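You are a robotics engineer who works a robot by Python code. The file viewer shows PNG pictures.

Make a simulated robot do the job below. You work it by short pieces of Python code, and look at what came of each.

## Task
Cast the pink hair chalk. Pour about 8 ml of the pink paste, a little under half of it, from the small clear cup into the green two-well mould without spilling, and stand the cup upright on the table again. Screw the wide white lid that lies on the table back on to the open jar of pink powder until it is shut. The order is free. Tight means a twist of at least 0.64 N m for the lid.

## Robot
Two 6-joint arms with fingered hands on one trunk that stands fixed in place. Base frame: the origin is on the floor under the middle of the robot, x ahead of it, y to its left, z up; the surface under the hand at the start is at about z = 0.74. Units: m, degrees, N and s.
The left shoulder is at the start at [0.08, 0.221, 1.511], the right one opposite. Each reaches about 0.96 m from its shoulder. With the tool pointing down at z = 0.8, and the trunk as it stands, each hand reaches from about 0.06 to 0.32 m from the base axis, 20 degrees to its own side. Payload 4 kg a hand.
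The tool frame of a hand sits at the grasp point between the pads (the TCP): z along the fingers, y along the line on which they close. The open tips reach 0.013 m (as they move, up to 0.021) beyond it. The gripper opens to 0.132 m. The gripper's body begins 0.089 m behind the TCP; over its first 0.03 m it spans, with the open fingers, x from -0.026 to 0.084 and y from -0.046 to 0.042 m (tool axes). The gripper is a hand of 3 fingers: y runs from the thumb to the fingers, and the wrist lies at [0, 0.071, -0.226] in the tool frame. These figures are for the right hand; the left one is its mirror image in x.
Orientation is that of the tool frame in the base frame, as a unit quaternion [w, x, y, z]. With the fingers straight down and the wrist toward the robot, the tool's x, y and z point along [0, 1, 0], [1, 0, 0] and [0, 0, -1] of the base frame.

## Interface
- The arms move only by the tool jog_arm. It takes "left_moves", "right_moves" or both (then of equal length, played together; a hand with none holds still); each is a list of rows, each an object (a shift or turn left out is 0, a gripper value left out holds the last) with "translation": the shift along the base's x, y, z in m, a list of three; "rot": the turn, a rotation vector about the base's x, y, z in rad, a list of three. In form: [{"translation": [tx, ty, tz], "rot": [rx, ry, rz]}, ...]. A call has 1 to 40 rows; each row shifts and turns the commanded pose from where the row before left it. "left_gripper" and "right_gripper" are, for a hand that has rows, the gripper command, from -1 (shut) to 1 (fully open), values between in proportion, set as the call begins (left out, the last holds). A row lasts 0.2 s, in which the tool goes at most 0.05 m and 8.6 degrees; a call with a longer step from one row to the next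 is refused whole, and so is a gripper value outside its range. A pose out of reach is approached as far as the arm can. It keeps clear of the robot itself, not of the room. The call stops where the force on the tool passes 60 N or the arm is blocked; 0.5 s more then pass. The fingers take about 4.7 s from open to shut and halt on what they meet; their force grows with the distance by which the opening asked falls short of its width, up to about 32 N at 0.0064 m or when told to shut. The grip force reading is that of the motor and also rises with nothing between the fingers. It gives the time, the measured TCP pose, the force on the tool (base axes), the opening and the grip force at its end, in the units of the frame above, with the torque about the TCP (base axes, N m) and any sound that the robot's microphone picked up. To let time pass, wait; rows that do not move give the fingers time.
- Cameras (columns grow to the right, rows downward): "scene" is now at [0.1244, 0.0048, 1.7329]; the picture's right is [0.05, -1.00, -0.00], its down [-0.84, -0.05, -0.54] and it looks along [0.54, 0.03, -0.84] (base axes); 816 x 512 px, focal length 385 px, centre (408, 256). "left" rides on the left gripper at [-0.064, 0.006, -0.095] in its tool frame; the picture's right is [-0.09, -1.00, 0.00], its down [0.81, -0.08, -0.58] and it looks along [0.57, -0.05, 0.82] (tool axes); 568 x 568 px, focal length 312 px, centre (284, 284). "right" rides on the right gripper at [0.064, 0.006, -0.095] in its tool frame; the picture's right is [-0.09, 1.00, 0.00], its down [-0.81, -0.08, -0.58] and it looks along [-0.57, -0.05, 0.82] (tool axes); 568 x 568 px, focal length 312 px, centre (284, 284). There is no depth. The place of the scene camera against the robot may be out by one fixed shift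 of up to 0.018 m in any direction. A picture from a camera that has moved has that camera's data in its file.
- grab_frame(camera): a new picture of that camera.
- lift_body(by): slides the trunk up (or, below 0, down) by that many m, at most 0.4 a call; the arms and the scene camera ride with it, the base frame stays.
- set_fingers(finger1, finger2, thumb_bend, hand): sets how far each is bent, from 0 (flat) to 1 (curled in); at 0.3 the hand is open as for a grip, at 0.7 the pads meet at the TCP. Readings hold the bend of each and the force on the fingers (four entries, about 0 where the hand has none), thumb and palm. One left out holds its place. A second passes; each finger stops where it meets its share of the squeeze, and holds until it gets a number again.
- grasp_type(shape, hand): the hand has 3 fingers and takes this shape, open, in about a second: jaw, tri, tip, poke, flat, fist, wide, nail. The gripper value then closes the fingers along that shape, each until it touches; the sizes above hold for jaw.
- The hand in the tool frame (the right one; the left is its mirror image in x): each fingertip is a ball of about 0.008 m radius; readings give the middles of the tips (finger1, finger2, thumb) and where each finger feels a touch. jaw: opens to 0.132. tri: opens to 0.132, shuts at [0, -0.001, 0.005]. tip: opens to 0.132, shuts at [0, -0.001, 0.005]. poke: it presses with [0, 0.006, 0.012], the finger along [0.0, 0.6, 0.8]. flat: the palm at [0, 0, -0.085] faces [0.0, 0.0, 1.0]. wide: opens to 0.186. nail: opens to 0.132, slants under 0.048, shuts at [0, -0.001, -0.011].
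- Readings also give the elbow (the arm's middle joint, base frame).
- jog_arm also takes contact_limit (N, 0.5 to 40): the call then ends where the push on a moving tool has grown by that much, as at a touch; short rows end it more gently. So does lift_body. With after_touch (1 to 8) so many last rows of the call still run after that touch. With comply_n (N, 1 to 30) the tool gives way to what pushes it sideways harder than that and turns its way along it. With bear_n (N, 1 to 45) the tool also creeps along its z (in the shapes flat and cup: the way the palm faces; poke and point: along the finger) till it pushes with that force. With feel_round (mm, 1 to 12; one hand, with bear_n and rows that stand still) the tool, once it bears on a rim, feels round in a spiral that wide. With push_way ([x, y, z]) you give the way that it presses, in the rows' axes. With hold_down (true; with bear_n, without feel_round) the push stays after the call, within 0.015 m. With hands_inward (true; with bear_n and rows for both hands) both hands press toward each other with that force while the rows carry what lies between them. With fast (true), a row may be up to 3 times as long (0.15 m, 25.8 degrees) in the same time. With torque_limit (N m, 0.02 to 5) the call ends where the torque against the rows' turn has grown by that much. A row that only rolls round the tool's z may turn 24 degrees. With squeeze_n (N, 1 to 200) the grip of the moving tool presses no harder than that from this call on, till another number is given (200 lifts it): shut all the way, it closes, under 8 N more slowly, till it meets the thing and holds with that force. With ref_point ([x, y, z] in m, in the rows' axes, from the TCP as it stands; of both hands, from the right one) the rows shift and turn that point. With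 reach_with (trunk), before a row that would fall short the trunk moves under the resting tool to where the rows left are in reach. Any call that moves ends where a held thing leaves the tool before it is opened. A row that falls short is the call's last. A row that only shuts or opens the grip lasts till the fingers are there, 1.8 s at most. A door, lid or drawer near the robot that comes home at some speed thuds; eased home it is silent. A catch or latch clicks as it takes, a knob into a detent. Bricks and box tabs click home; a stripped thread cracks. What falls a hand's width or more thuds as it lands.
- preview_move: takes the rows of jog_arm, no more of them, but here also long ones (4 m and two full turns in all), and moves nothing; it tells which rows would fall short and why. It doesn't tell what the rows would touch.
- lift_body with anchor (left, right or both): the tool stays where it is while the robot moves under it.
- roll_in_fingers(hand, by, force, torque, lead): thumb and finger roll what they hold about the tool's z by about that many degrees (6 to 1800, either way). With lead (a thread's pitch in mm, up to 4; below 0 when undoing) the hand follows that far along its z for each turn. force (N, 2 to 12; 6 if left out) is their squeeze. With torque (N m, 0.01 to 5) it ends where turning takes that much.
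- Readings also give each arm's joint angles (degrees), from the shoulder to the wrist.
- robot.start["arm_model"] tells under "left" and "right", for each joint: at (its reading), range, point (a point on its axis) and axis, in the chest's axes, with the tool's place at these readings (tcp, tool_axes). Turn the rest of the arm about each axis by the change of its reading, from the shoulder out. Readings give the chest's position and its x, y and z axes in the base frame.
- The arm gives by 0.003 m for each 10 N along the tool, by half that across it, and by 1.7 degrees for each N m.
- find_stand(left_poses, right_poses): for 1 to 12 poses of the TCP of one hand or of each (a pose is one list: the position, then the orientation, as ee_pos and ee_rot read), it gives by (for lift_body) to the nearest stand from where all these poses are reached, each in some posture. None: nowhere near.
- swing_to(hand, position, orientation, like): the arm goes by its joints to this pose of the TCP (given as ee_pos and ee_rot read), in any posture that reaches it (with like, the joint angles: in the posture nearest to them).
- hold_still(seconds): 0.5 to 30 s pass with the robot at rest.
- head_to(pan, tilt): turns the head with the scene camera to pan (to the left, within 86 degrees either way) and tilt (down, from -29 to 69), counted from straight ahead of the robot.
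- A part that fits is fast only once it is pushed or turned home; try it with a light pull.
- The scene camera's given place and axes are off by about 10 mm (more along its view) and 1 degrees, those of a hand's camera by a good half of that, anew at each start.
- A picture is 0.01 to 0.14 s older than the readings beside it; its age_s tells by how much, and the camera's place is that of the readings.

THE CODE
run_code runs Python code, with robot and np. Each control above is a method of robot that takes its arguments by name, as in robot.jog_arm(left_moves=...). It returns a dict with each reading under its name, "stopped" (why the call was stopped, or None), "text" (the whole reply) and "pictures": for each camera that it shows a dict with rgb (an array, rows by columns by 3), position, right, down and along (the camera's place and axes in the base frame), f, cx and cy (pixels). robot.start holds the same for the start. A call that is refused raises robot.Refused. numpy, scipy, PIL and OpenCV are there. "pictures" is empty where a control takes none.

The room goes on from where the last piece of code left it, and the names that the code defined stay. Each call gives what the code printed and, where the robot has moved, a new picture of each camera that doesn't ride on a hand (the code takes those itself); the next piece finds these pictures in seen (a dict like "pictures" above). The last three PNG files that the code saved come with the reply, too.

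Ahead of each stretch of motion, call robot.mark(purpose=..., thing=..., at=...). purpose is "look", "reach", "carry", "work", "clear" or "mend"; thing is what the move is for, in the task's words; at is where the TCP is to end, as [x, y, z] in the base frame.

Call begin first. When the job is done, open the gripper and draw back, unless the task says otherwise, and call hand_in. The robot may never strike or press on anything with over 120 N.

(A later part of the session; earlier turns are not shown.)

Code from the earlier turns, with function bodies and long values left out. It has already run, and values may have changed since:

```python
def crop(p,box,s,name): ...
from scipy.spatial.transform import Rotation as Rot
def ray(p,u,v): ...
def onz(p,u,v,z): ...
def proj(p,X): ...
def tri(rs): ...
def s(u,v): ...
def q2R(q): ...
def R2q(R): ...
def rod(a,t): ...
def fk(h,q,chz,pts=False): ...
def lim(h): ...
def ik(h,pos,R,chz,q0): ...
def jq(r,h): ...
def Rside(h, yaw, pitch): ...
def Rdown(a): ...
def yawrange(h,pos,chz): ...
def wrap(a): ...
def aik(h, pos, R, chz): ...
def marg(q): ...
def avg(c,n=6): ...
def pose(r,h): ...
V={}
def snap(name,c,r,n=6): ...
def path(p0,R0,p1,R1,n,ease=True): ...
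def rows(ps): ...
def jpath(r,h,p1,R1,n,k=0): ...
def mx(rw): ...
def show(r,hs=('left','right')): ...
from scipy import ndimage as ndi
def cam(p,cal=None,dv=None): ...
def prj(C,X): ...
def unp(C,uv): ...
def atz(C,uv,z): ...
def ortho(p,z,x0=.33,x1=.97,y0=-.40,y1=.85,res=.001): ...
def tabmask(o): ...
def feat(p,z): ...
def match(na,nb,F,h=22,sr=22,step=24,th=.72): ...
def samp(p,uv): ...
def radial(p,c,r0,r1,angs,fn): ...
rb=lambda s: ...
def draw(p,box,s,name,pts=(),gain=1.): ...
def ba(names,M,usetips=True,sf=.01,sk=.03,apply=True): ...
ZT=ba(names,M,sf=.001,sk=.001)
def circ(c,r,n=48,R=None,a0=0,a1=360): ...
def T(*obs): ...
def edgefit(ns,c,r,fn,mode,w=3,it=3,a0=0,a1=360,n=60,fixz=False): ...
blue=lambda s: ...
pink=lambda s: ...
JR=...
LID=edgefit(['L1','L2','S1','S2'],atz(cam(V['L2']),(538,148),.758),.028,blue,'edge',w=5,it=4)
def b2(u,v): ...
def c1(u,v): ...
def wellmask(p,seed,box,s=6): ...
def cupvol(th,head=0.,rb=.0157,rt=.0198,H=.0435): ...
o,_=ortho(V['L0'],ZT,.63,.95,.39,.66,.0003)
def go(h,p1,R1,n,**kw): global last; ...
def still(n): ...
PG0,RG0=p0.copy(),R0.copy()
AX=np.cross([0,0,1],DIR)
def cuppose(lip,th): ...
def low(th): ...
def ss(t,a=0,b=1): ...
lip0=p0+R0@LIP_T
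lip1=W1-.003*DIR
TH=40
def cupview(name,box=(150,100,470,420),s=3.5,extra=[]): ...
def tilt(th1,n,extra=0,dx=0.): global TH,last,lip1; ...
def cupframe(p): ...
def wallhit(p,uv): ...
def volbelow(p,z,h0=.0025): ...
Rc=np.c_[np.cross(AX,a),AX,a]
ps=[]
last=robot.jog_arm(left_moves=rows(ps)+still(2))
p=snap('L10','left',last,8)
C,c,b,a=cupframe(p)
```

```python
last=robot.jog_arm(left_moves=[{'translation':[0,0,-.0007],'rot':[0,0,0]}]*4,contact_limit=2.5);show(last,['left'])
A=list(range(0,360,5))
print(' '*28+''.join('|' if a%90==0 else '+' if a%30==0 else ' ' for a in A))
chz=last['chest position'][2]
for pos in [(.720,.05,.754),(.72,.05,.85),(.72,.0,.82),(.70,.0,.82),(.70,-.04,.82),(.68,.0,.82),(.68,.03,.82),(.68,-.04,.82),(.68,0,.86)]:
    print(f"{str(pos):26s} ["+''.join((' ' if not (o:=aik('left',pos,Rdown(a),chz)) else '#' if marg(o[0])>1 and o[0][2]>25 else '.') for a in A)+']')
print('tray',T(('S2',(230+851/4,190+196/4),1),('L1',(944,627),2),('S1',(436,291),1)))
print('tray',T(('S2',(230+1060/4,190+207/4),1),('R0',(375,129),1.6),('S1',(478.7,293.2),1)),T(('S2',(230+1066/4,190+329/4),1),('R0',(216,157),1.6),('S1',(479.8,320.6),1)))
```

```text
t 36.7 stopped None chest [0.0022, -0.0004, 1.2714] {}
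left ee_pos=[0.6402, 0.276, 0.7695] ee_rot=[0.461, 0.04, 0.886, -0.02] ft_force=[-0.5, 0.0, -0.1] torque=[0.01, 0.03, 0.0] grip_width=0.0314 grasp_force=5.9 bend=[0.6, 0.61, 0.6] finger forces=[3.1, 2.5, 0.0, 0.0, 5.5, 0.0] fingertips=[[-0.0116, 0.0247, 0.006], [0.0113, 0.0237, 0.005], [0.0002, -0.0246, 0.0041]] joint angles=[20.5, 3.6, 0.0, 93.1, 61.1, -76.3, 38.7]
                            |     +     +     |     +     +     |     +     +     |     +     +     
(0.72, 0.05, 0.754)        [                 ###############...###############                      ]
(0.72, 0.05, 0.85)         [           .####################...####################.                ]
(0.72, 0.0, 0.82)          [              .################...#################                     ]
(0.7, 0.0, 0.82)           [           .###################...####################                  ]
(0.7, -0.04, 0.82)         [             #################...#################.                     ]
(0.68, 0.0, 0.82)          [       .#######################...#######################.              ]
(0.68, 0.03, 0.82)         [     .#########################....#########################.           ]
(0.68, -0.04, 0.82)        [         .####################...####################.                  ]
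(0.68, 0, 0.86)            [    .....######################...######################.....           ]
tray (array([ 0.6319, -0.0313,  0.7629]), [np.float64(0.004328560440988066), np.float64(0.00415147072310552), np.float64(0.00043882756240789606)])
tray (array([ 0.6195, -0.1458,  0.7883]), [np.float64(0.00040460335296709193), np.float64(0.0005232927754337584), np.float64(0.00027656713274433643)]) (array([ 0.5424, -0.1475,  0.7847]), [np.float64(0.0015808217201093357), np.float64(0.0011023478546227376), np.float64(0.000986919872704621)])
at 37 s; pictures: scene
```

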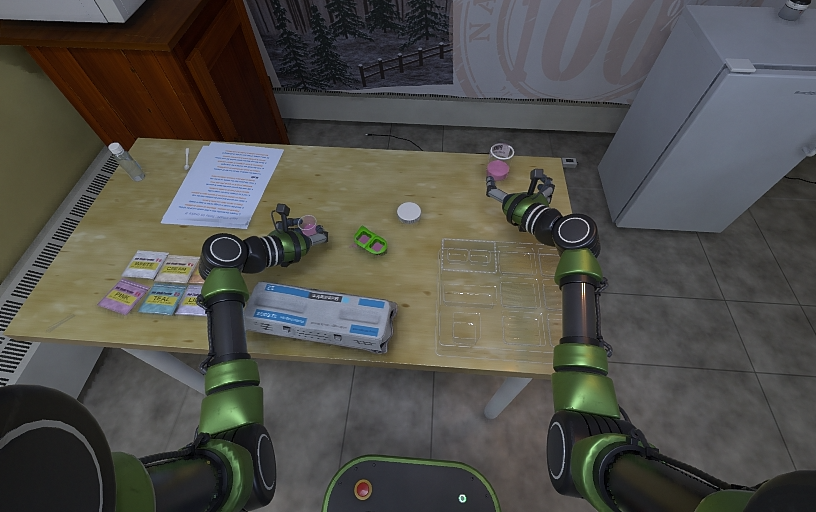

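```python
p0,R0=pose(last,'left');q0,Q0=pose(last,'right')
A0=146
RL=Rdown(A0);PL=np.array([*LID[:2],.7543])-.0007*RL[:,1]
RJ=Rside('right',-12,20);PJ=np.array([.8756,-.1706,.7675])-.005*RJ[:,2]
up=[(p0+np.array([-.008,0,.065])*s_,R0) for s_ in [0,.08,.28,.53,.78,1]]
rv=Rot.from_matrix(RL@R0.T).as_rotvec();pa=up[-1][0];pb=PL+[0,0,.04]
pl=[]
for t in np.linspace(0,1,19):
    s_=ss(t,0,.92);p=pa+(pb-pa)*s_;p[2]=pa[2]+.02*ss(t,-.1,.35)-.02*ss(0,-.1,.35)
    p[2]+=(pb[2]-p[2])*ss(t,.5,1)
    pl.append((p,Rot.from_rotvec(rv*s_).as_matrix()@R0))
pr=path(q0,Q0,PJ-.045*RJ[:,2]+[0,0,.012],RJ,18)
print(mx(rows(pl)),mx(rows(pr)))
pv=robot.preview_move(left_moves=rows(up)+rows(pl+[(PL,RL)]),right_moves=still(5)+rows(pr+[(PJ,RJ)]))['text'];print(pv)
print(aik('right',PJ,RJ,1.271)[0])
if 'every row' in pv:
    robot.mark(purpose='clear',thing='small clear cup',at=pa.tolist())
    last=robot.jog_arm(left_moves=still(1),left_gripper=0.0);show(last,['left'])
    if last['left_grip_width']>.058:
        last=robot.jog_arm(left_moves=rows(up),left_gripper=0.2);show(last,['left'])
        snap('L11','left',last,2)
        robot.mark(purpose='reach',thing='wide white lid',at=PL.tolist())
        last=robot.jog_arm(left_moves=rows(pl),right_moves=rows(pr),right_gripper=0.3);show(last)
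        for n,c in [('S3','scene'),('L12','left'),('R3','right')]: snap(n,c,last)
        draw(V['L11'],(0,0,568,568),1.6,'a.png',[],1.1)
        C=cam(V['L12']);draw(V['L12'],(0,0,568,568),2,'l.png',[prj(C,circ(LID[:3],LID[3])),prj(C,circ([*LID[:2],ZT],LID[3]))],1.1)
        C=cam(V['R3']);draw(V['R3'],(0,0,568,568),2,'r.png',[prj(C,circ(JR[:3],JR[3])),prj(C,circ([*JR[:2],ZT],JR[3]))],1.3)
```

```text
(np.float64(0.02198366728133603), np.float64(7.270202055732264)) (np.float64(0.007055339377224463), np.float64(0.8477305585434625))
every row is in reach
left fingertips at the last pose, as now bent (base frame): [[0.707, 0.072, 0.749], [0.694, 0.052, 0.75], [0.74, 0.036, 0.751]]
right fingertips at the last pose, as now bent (base frame): [[0.87, -0.227, 0.778], [0.862, -0.225, 0.756], [0.888, -0.112, 0.767]]
[ -2.6273  38.299   31.4469  96.6278 -26.3036  -1.9879]
t 38.0 stopped None chest [0.0021, -0.0005, 1.2714] {}
left ee_pos=[0.6402, 0.276, 0.7695] ee_rot=[0.461, 0.04, 0.886, -0.02] ft_force=[-0.4, 0.8, 0.1] torque=[-0.01, 0.01, 0.01] grip_width=0.065 grasp_force=0.1 bend=[0.5, 0.5, 0.5] finger forces=[0.0, 0.1, 0.0, 0.1, 0.0, 0.0] fingertips=[[-0.0123, 0.0408, 0.0048], [0.0117, 0.0415, 0.005], [0.0005, -0.0411, 0.0046]] joint angles=[20.5, 3.6, 0.0, 93.1, 61.1, -76.3, 38.7]
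t 39.5 stopped None chest [0.0021, -0.0005, 1.2714] {}
left ee_pos=[0.633, 0.2761, 0.8348] ee_rot=[0.461, 0.04, 0.886, -0.02] ft_force=[0.9, 0.0, 0.9] torque=[0.0, -0.02, 0.0] grip_width=0.0784 grasp_force=0.1 bend=[0.46, 0.46, 0.47] finger forces=[0.0, 0.0, 0.0, 0.0, 0.1, 0.0] fingertips=[[-0.0125, 0.0472, 0.0039], [0.0125, 0.0467, 0.0058], [0.0007, -0.0478, 0.0037]] joint angles=[20.9, 3.5, 0.0, 104.0, 59.4, -82.0, 48.1]
t 43.4 stopped None chest [0.0047, 0.0006, 1.2708] {}
left ee_pos=[0.7202, 0.0496, 0.793] ee_rot=[-0.001, -0.47, 0.882, 0.001] ft_force=[0.1, -0.9, -0.1] torque=[0.0, 0.02, -0.03] grip_width=0.0785 grasp_force=0.1 bend=[0.46, 0.46, 0.47] finger forces=[0.1, 0.0, 0.0, 0.0, 0.0, 0.0] fingertips=[[-0.0125, 0.0472, 0.0039], [0.0125, 0.0467, 0.0058], [0.0007, -0.0478, 0.0037]] joint angles=[-12.9, 35.9, 0.0, 65.7, 14.8, -64.2, 157.0]
right ee_pos=[0.8293, -0.1618, 0.7956] ee_rot=[0.059, 0.815, -0.086, 0.57] ft_force=[0.7, 0.5, 0.1] torque=[0.05, -0.01, -0.01] grip_width=0.0869 grasp_force=0.1 bend=[0.44, 0.44, 0.44] finger forces=[0.1, 0.0, 0.0, 0.0, 0.0, 0.1] fingertips=[[0.0114, 0.0514, 0.0057], [-0.0123, 0.0508, 0.0057], [0.0001, -0.0519, 0.0045]] joint angles=[-3.9, 24.4, 0.0, 60.2, 67.1, -27.2, 31.4]
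at 43 s; pictures: scene, a.png, l.png, r.png
```

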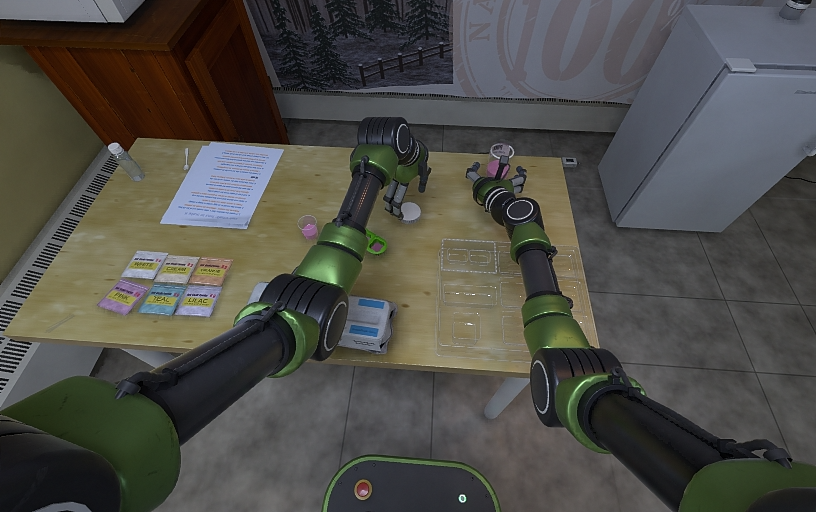

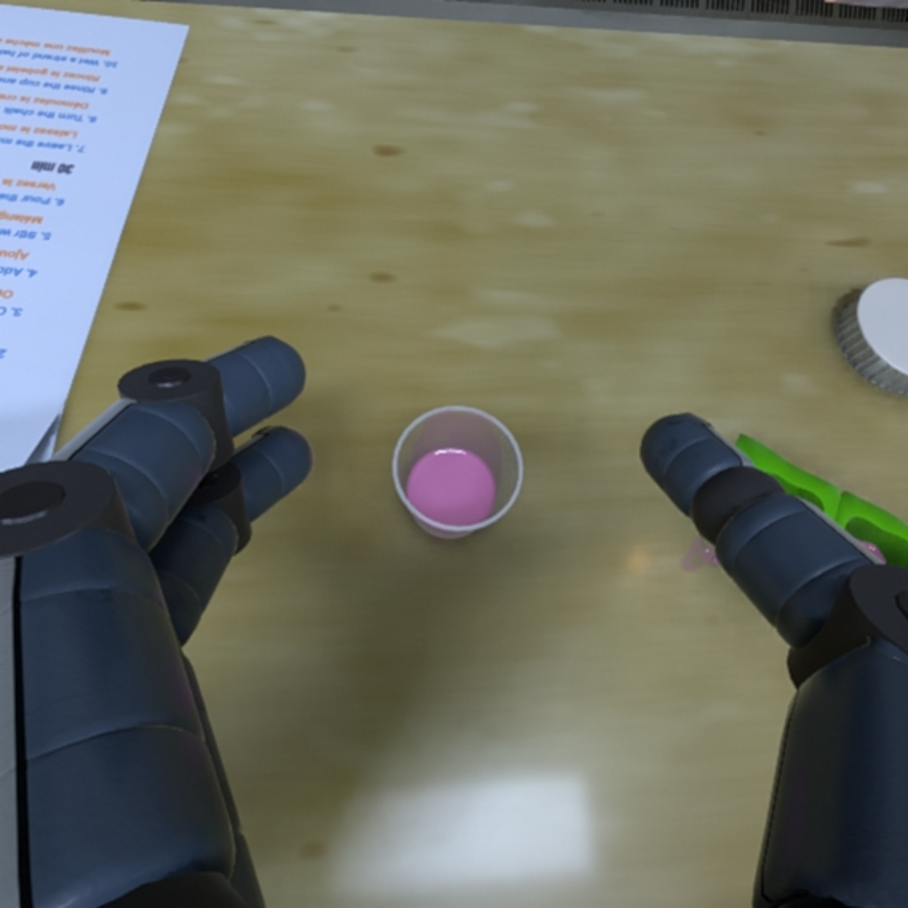

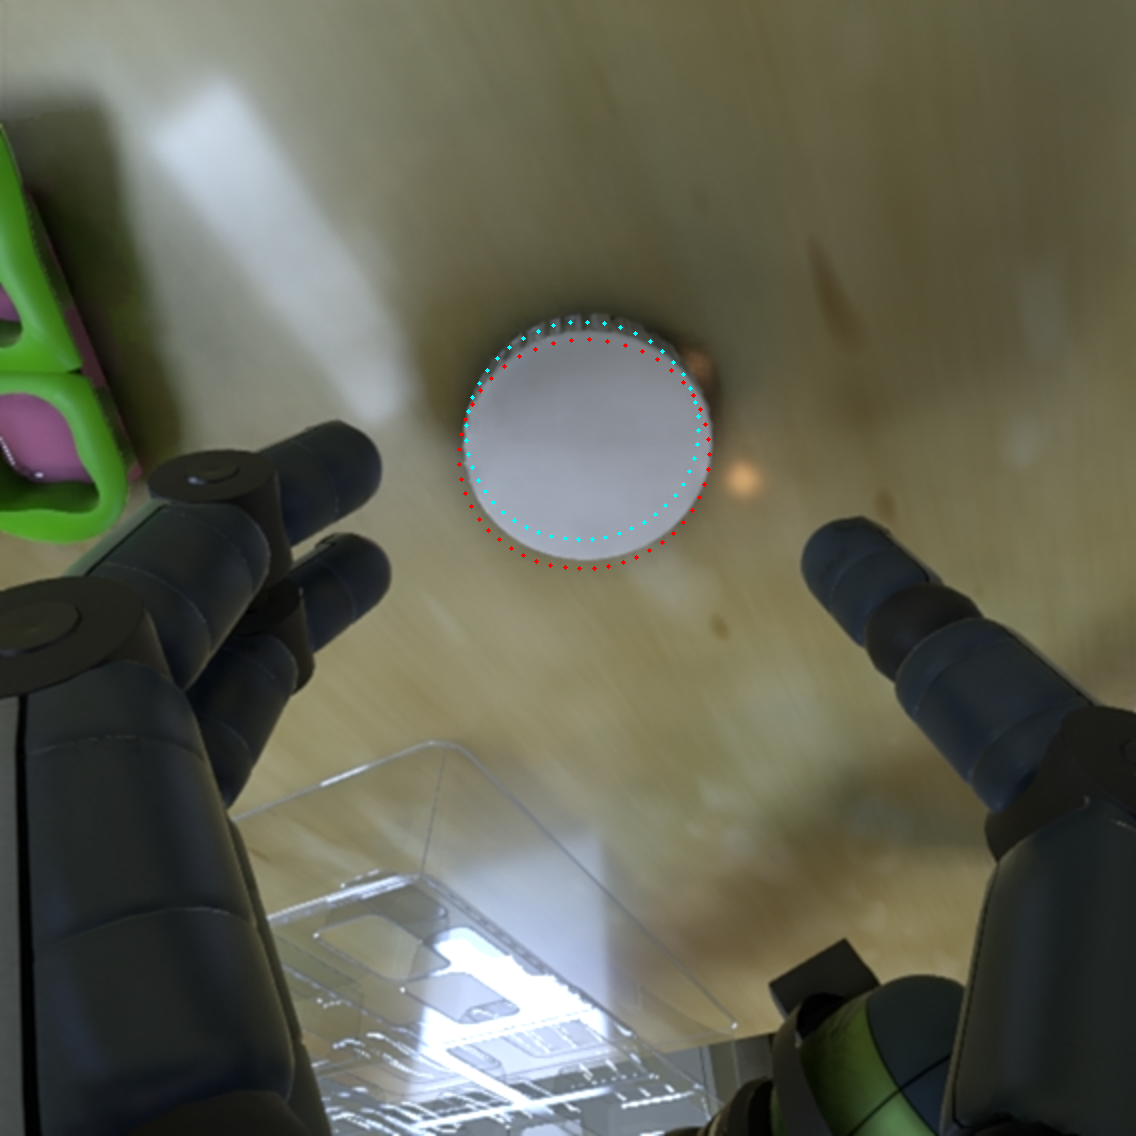

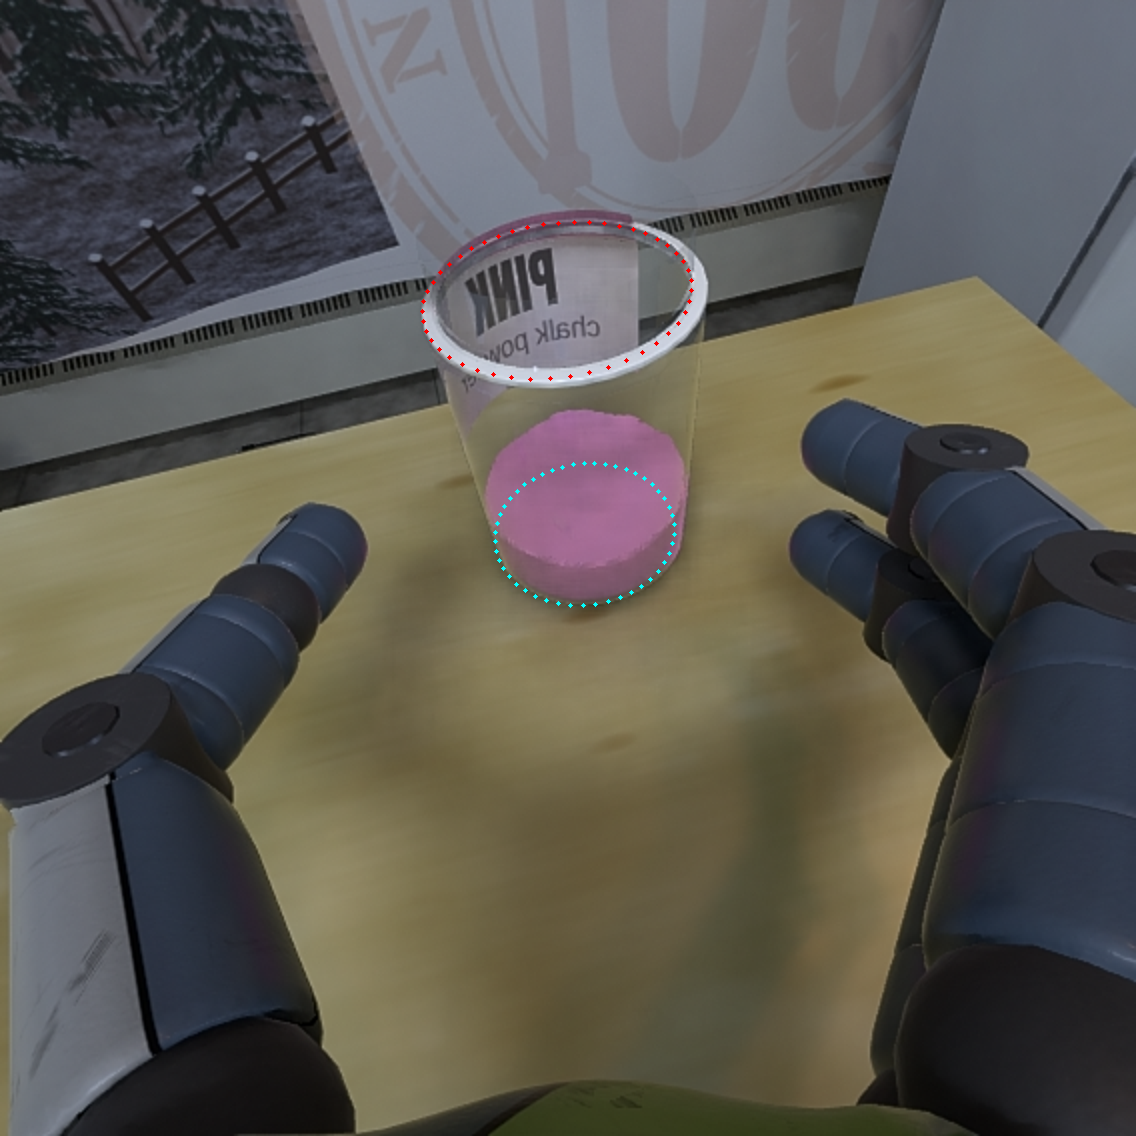

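```python
def camtool(p):
    R=np.c_[p['right'],p['down'],p['along']];return p['tR'].T@(p['position']-p['tp'])
for n in ['L0','L1','L2','L3','L4','L11','L12','R0','R1','R2','R3']: print(n,camtool(V[n]))
l2=edgefit(['L12'],LID[:3],LID[3],blue,'edge',w=7,fixz=True,it=4)
l3=edgefit(['L12','L11','L2','S2'],LID[:3],LID[3],blue,'edge',w=7,it=4)
j2=edgefit(['R3'],JR[:3],JR[3],blue,'ridge',w=6,fixz=True,a0=70,a1=320)
j3=edgefit(['R3'],j2[:3],j2[3]+.0012,blue,'edge',w=4,fixz=True,a0=70,a1=320)
j4=edgefit(['R3','R2','R1','L1','S2'],j2[:3],j2[3]+.0012,blue,'edge',w=4,a0=70,a1=320)
j5=edgefit(['R3','R2'],[*j2[:2],ZT+.002],.028,pink,'edge',w=5,a0=110,a1=260,fixz=True)
C=cam(V['R3']);draw(V['R3'],(190,90,380,320),5,'r.png',[prj(C,circ(j4[:3],j4[3])),prj(C,circ(j5[:3],j5[3]))],1.4)
print('tray',T(('S2',(230+851/4,190+196/4),1),('L12',(417,876),2)))
```

```text
L0 [-0.061   0.0061 -0.0953]
L1 [-0.0621  0.0063 -0.0942]
L2 [-0.0617  0.0064 -0.0945]
L3 [-0.0624  0.0059 -0.0949]
L4 [-0.0635  0.0065 -0.0945]
L11 [-0.0622  0.0062 -0.0954]
L12 [-0.0625  0.0053 -0.0943]
R0 [ 0.0635  0.0074 -0.0948]
R1 [ 0.064   0.0038 -0.0924]
R2 [ 0.0637  0.003  -0.095 ]
R3 [ 0.0644  0.003  -0.0943]
fit [0.7219 0.0516 0.7542 0.0285] med res 0.18634808743010745 [59]
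fit [0.7218 0.0511 0.7538 0.0285] med res 0.5922562282584335 [60, 43, 51, 60]
fit [ 0.8774 -0.1714  0.8188  0.0277] med res 1.0636145142372597 [60]
fit [ 0.8747 -0.172   0.8188  0.0292] med res 0.5189992420353604 [59]
fit [ 0.8749 -0.1713  0.8187  0.0292] med res 0.4948539361440877 [59, 60, 59, 54, 60]
fit [ 0.8772 -0.1725  0.7423  0.0289] med res 0.4931410194623992 [60, 60]
tray (array([ 0.6194, -0.0319,  0.7862]), [np.float64(0.0004070959988448119), np.float64(0.0004070959988446833)])
at 43 s; pictures: r.png
```

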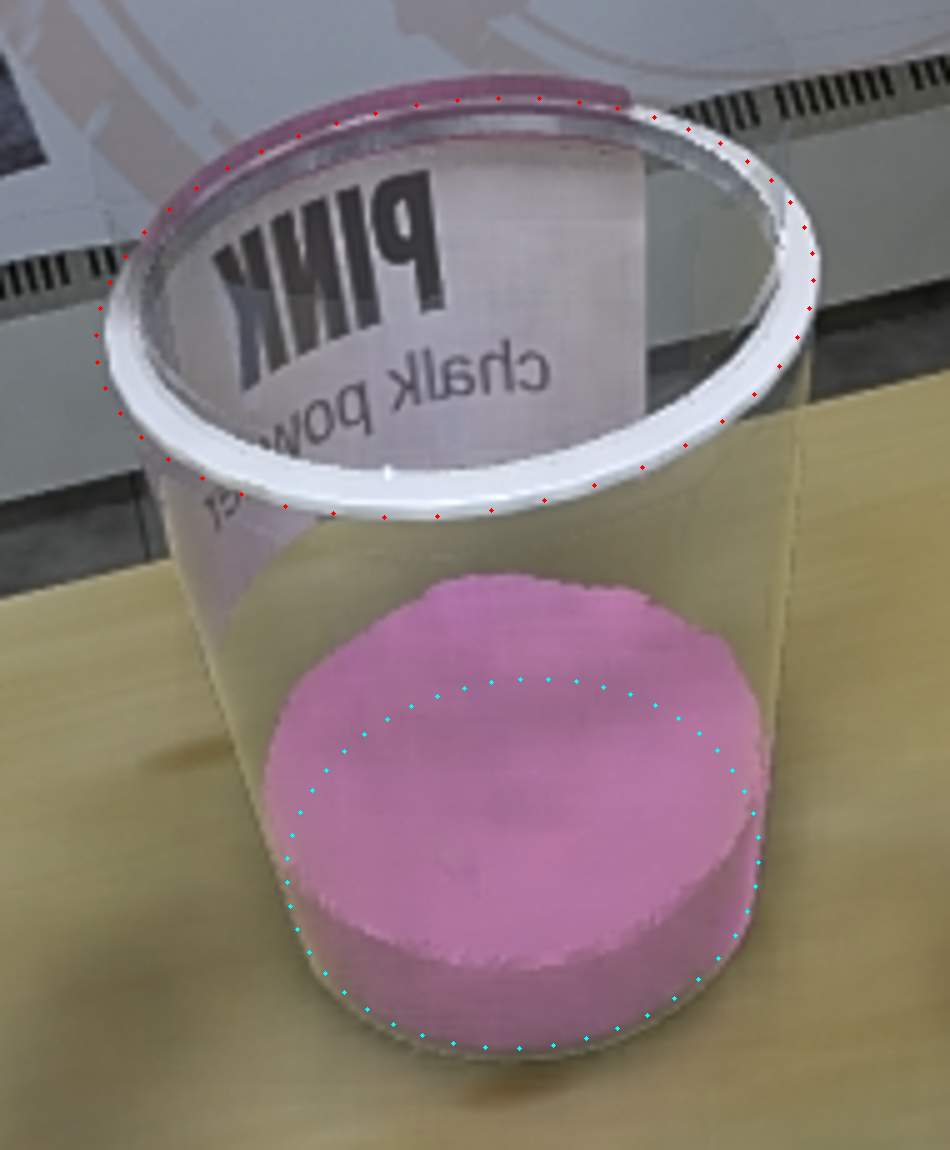

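```python
p=snap('R3','right',last,24)
def enh(p,box,s,name,pts=(),k=14):
    g=np.log(p['fl'].mean(-1)+1);g=g-ndi.median_filter(g,9);q=dict(p);q['fl']=np.repeat((128+g*128*k)[...,None],3,-1);draw(q,box,s,name,pts)
C=cam(p)
enh(p,(180,30,390,230),5.5,'a.png',[prj(C,circ([.876,-.1717,z],.029,18)) for z in [.8187,.829,.839]],k=8)
q=dict(p);q['fl']=(p['fl']-65)*4;draw(q,(180,30,390,230),5.5,'b.png')
q=dict(V['R2']);q['fl']=(q['fl']-35)*5;draw(q,(190,85,320,205),8,'c.png')
```

```text
at 43 s; pictures: a.png, b.png, c.png
```

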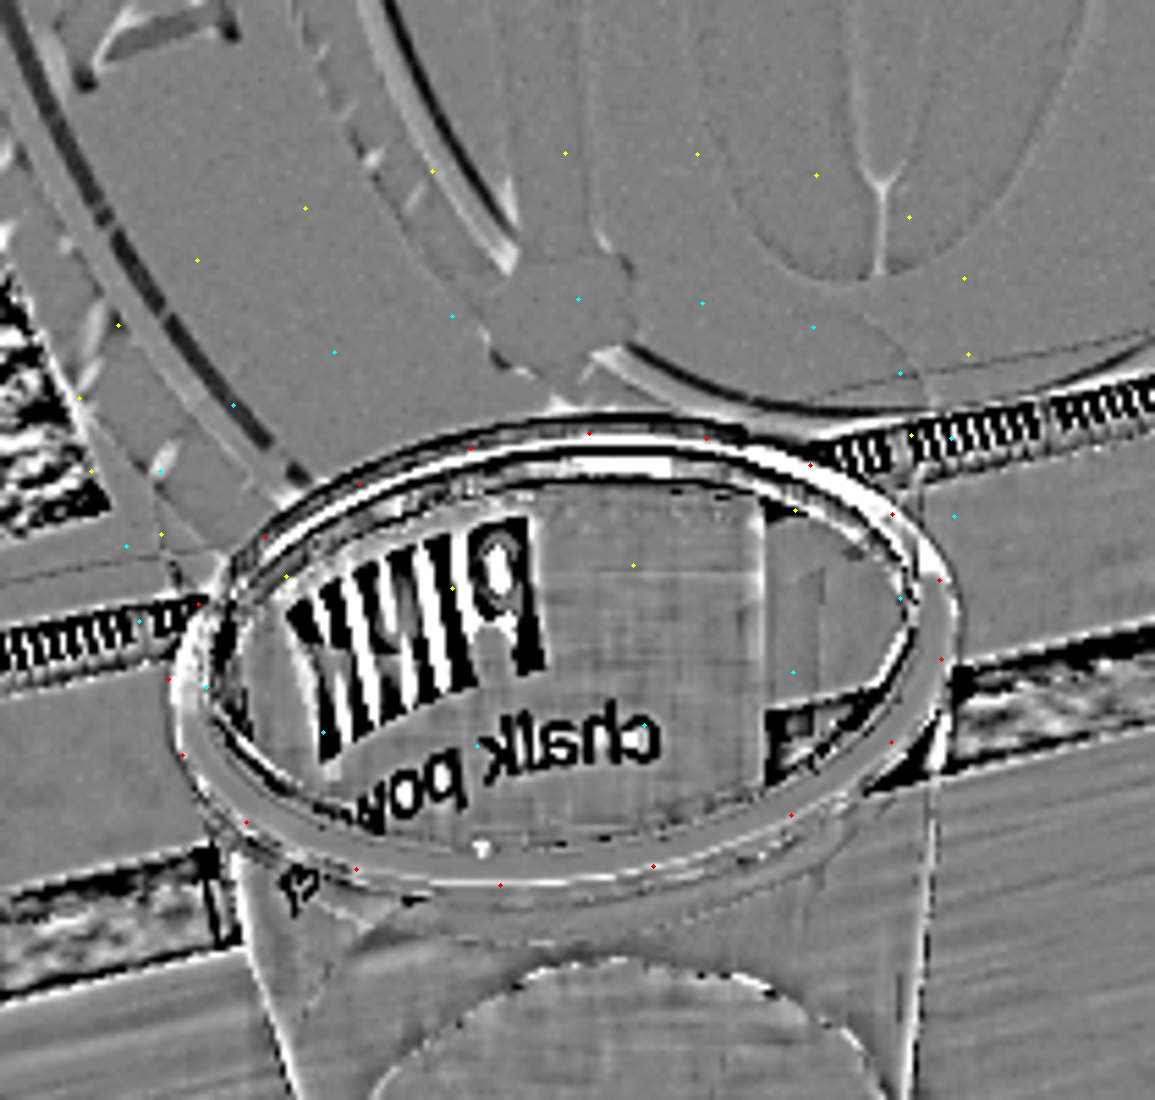

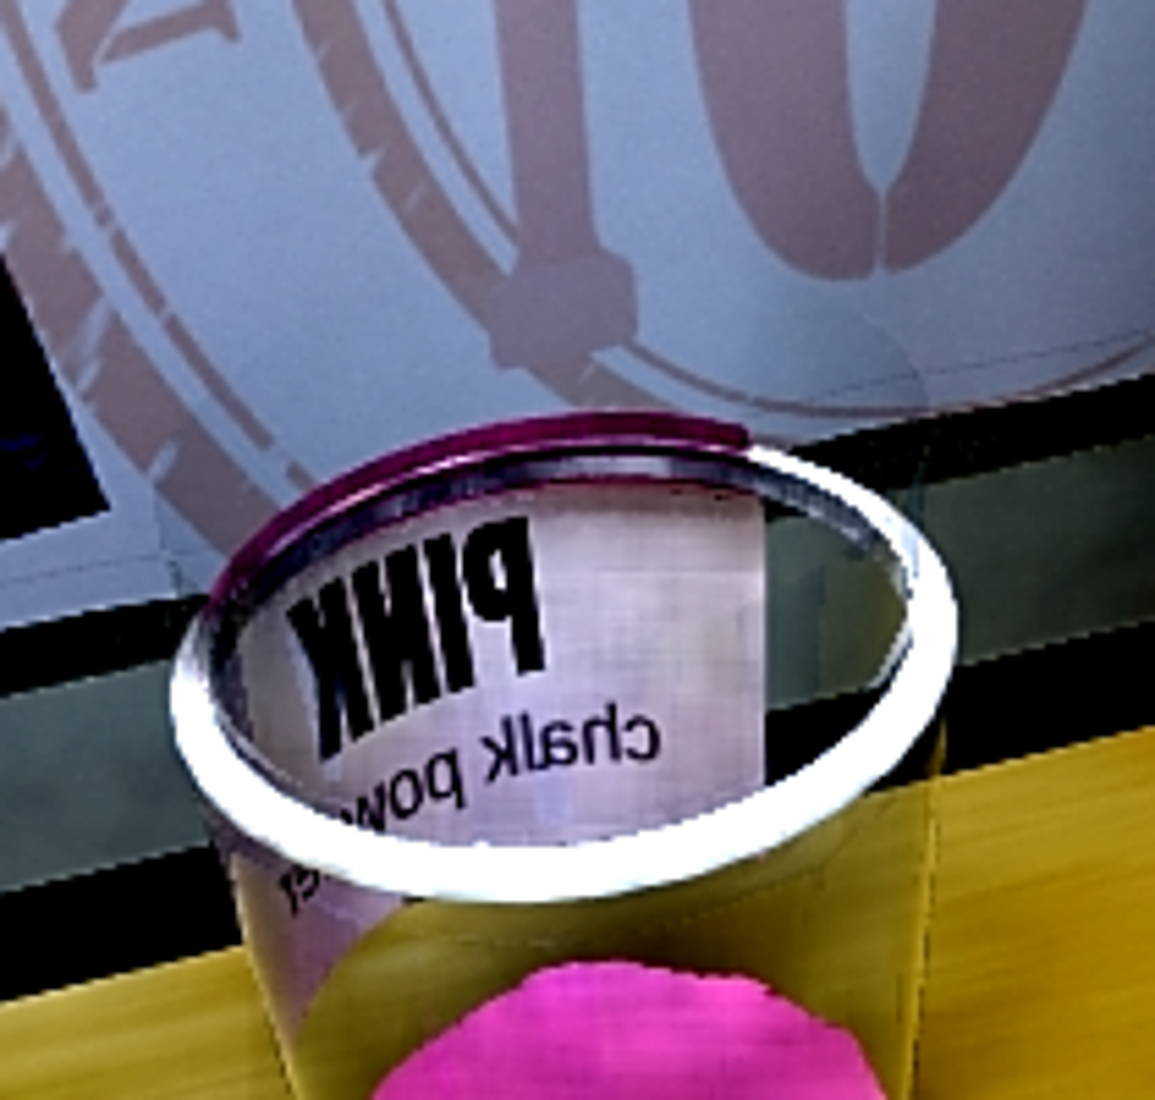

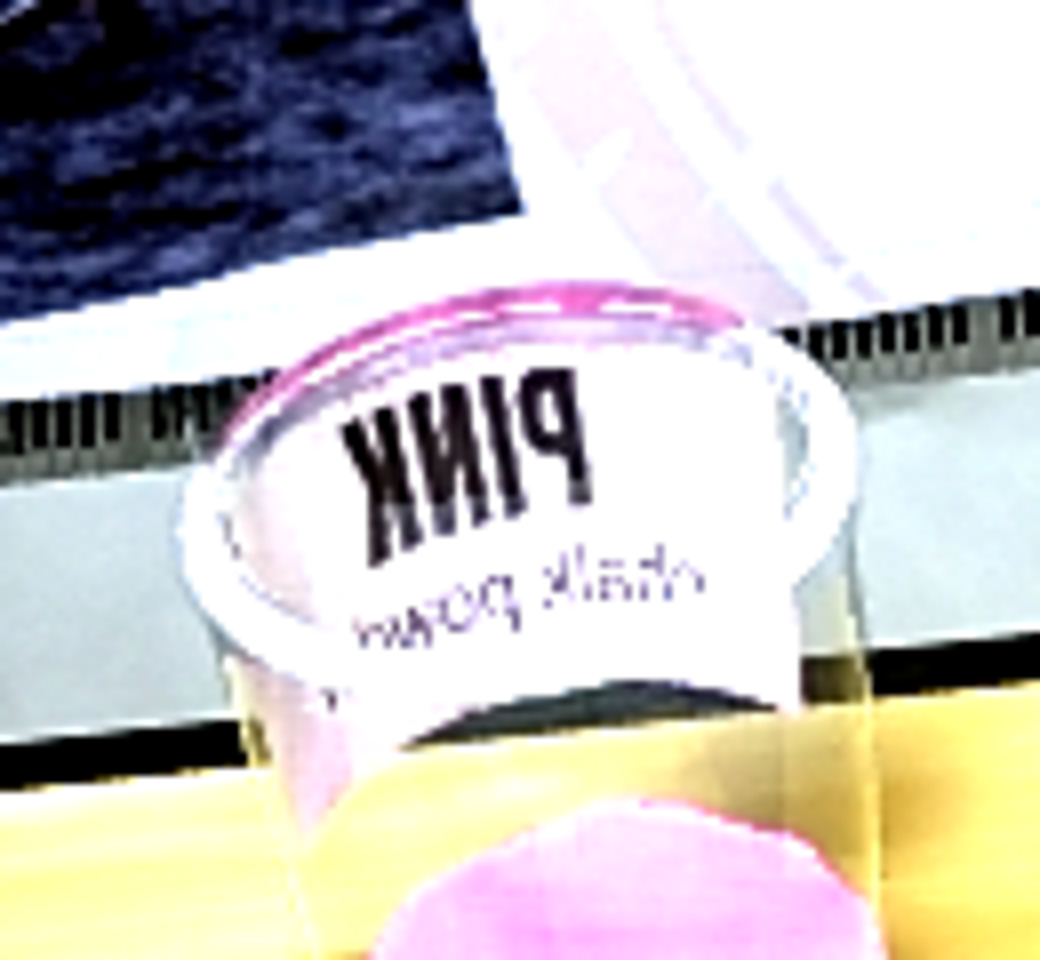

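```python
CT={}
for h,n in [('left','L2'),('right','R2')]:
    p=V[n];C=cam(p,None,np.zeros(6));CT[h]=(p['tR'].T@(C[0]-p['tp']),p['tR'].T@C[1],C[2],C[3],C[4])
def camr(p):
    o,R,f,k,c=CT[p['cam']];return p['tp']+p['tR']@o,p['tR']@R,f,k,c
PL=np.array([.7208,.0512,.7545])-.0007*RL[:,1]
PJ=np.array([.8757,-.1717,.7735])-.005*RJ[:,2]
pl=path(*pose(last,'left'),PL,RL,8);pr=path(*pose(last,'right'),PJ,RJ,8)
robot.mark(purpose='reach',thing='wide white lid',at=PL.tolist())
last=robot.jog_arm(left_moves=rows(pl),right_moves=rows(pr),right_gripper=0.15);show(last)
for n,c in [('L13','left'),('R4','right')]: snap(n,c,last)
p=V['L13'];C=camr(p);draw(p,(100,120,500,420),2.8,'l.png',[prj(C,circ([.7208,.0512,.7542],.0288)),prj(C,circ([.7208,.0512,ZT],.0288)),prj(C,p['tp']+p['tips']@p['tR'].T)],1.2)
p=V['R4'];C=camr(p);draw(p,(100,50,500,420),2.8,'r.png',[prj(C,circ([.8757,-.1717,.8187],.029)),prj(C,circ([.8757,-.1717,ZT],.029)),prj(C,p['tp']+p['tips']@p['tR'].T),prj(C,circ([.8757,-.1717,.832],.0265))],1.3)
print(PL,PJ)
```

```text
t 46.2 stopped None chest [0.0049, 0.0005, 1.2708] {}
left ee_pos=[0.7225, 0.0497, 0.7562] ee_rot=[-0.001, -0.47, 0.882, 0.001] ft_force=[0.9, 0.1, -0.3] torque=[0.03, 0.0, 0.01] grip_width=0.0785 grasp_force=0.1 bend=[0.46, 0.46, 0.47] finger forces=[0.1, 0.0, 0.0, 0.0, 0.1, 0.1] fingertips=[[-0.0125, 0.0472, 0.0039], [0.0125, 0.0467, 0.0058], [0.0007, -0.0478, 0.0037]] joint angles=[-12.8, 35.8, 0.0, 59.6, 15.7, -58.2, 155.0]
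right ee_pos=[0.8724, -0.1695, 0.7761] ee_rot=[0.059, 0.815, -0.086, 0.57] ft_force=[0.6, 0.3, 0.2] torque=[-0.03, 0.0, 0.0] grip_width=0.0757 grasp_force=0.1 bend=[0.47, 0.47, 0.47] finger forces=[0.1, 0.0, 0.0, 0.1, 0.1, 0.1] fingertips=[[0.0125, 0.0468, 0.0051], [-0.0119, 0.0465, 0.0057], [0.0004, -0.0467, 0.0043]] joint angles=[-2.7, 36.1, 0.0, 37.2, 89.7, -26.0, 5.9]
[0.7214 0.0508 0.7545] [ 0.8711 -0.1707  0.7752]
at 46 s; pictures: scene, l.png, r.png
```

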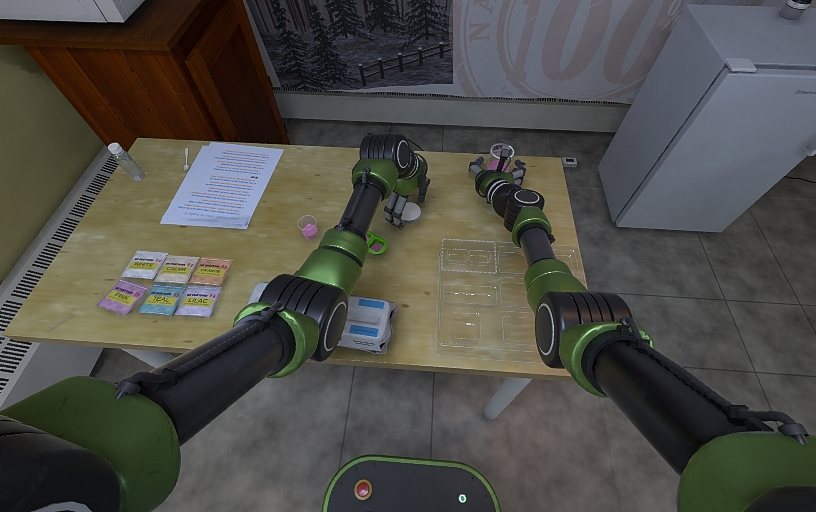

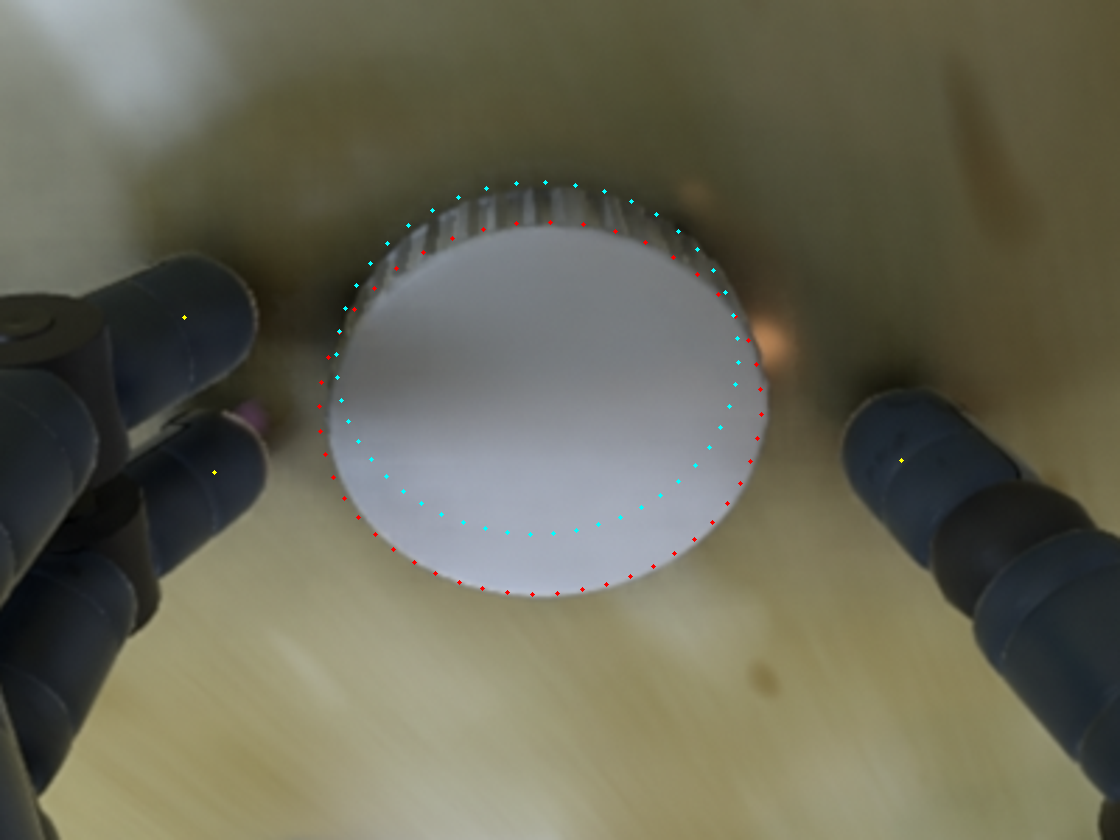

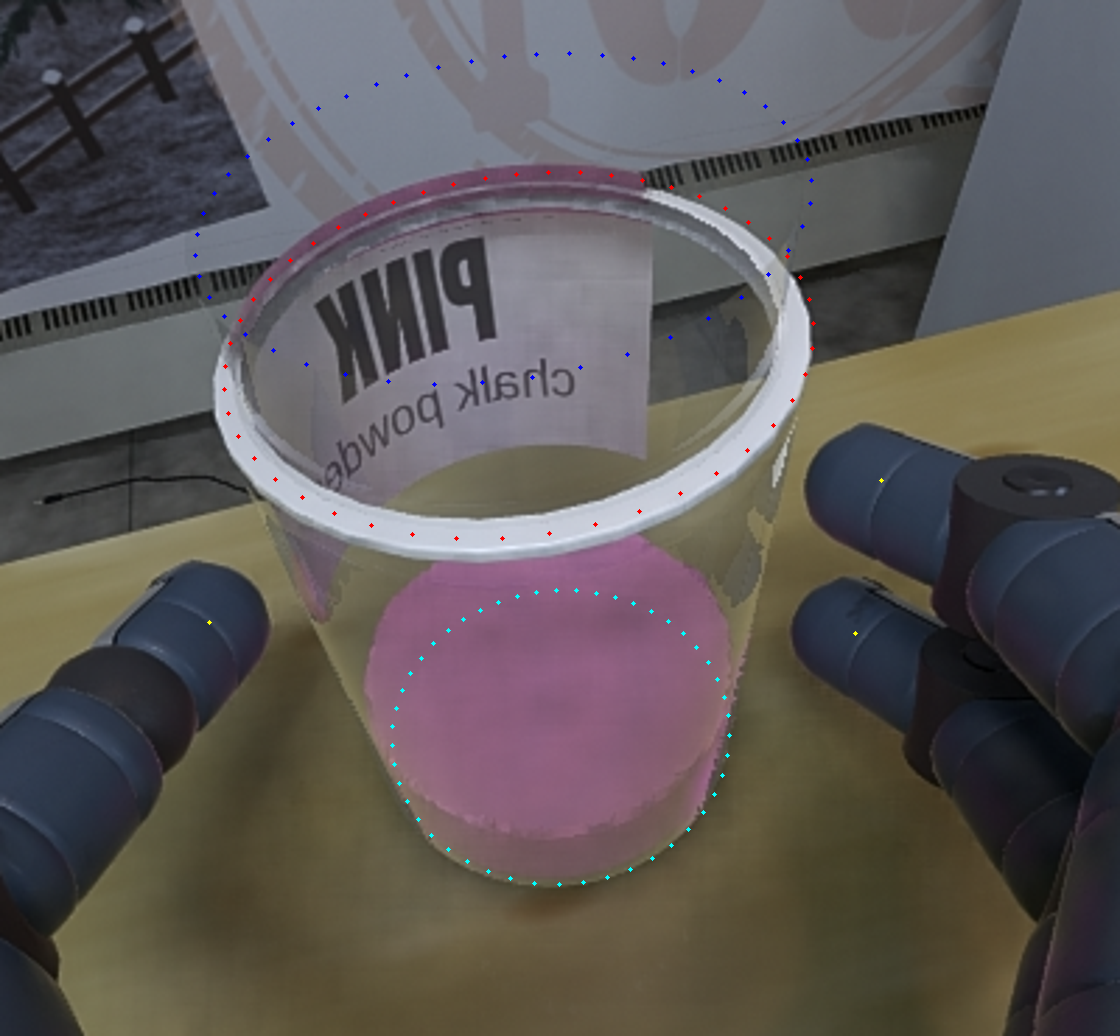

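```python
def row(t=(0,0,0),r=(0,0,0)): return {'translation':[float(x) for x in t],'rot':[float(x) for x in r]}
last=robot.jog_arm(left_moves=[row((-.0003,.0002,-.0017))]+still(7),right_moves=[row((-.0012,-.0006,0))]+still(7),left_gripper=-1,right_gripper=-1,squeeze_n=200);show(last)
print(last.get('left_mean force'),last.get('right_mean force'))
for n,c in [('L14','left'),('R5','right')]: snap(n,c,last)
p=V['L14'];C=camr(p);draw(p,(100,120,500,420),2.8,'l.png',[prj(C,circ([.7214,.0508,.7542],.0288)),prj(C,circ([.7214,.0508,ZT],.0288)),prj(C,p['tp']+p['tips']@p['tR'].T)],1.2)
p=V['R5'];C=camr(p);draw(p,(100,50,500,420),2.8,'r.png',[prj(C,circ([.8757,-.1714,.8172],.030)),prj(C,circ([.8757,-.1714,ZT],.029)),prj(C,p['tp']+p['tips']@p['tR'].T)],1.3)
```

```text
t 48.2 stopped None chest [0.0048, 0.0006, 1.2708] {}
left ee_pos=[0.7211, 0.0501, 0.7538] ee_rot=[-0.001, -0.47, 0.882, 0.001] ft_force=[-0.3, -0.2, 0.3] torque=[0.0, 0.03, 0.0] grip_width=0.0506 grasp_force=31.9 bend=[0.54, 0.54, 0.55] finger forces=[15.9, 16.9, 0.1, 0.0, 31.8, 0.1] fingertips=[[-0.0117, 0.0334, 0.0048], [0.0126, 0.0344, 0.005], [0.0001, -0.0312, 0.0024]] joint angles=[-12.8, 35.7, 0.0, 59.6, 15.8, -58.2, 154.9]
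right ee_pos=[0.8717, -0.1691, 0.7782] ee_rot=[0.059, 0.815, -0.086, 0.57] ft_force=[-0.7, 0.9, 0.3] torque=[-0.02, 0.02, -0.02] grip_width=0.0524 grasp_force=32.0 bend=[0.54, 0.54, 0.54] finger forces=[15.6, 15.2, 0.0, 0.0, 31.3, 0.0] fingertips=[[0.0121, 0.0341, 0.0047], [-0.0113, 0.0346, 0.0042], [-0.0002, -0.0334, 0.0037]] joint angles=[-2.7, 35.7, 0.0, 38.0, 88.9, -26.0, 6.8]
[-0.37, 0.3, 1.0] [-0.01, 0.05, 0.2]
at 48 s; pictures: scene, l.png, r.png
```

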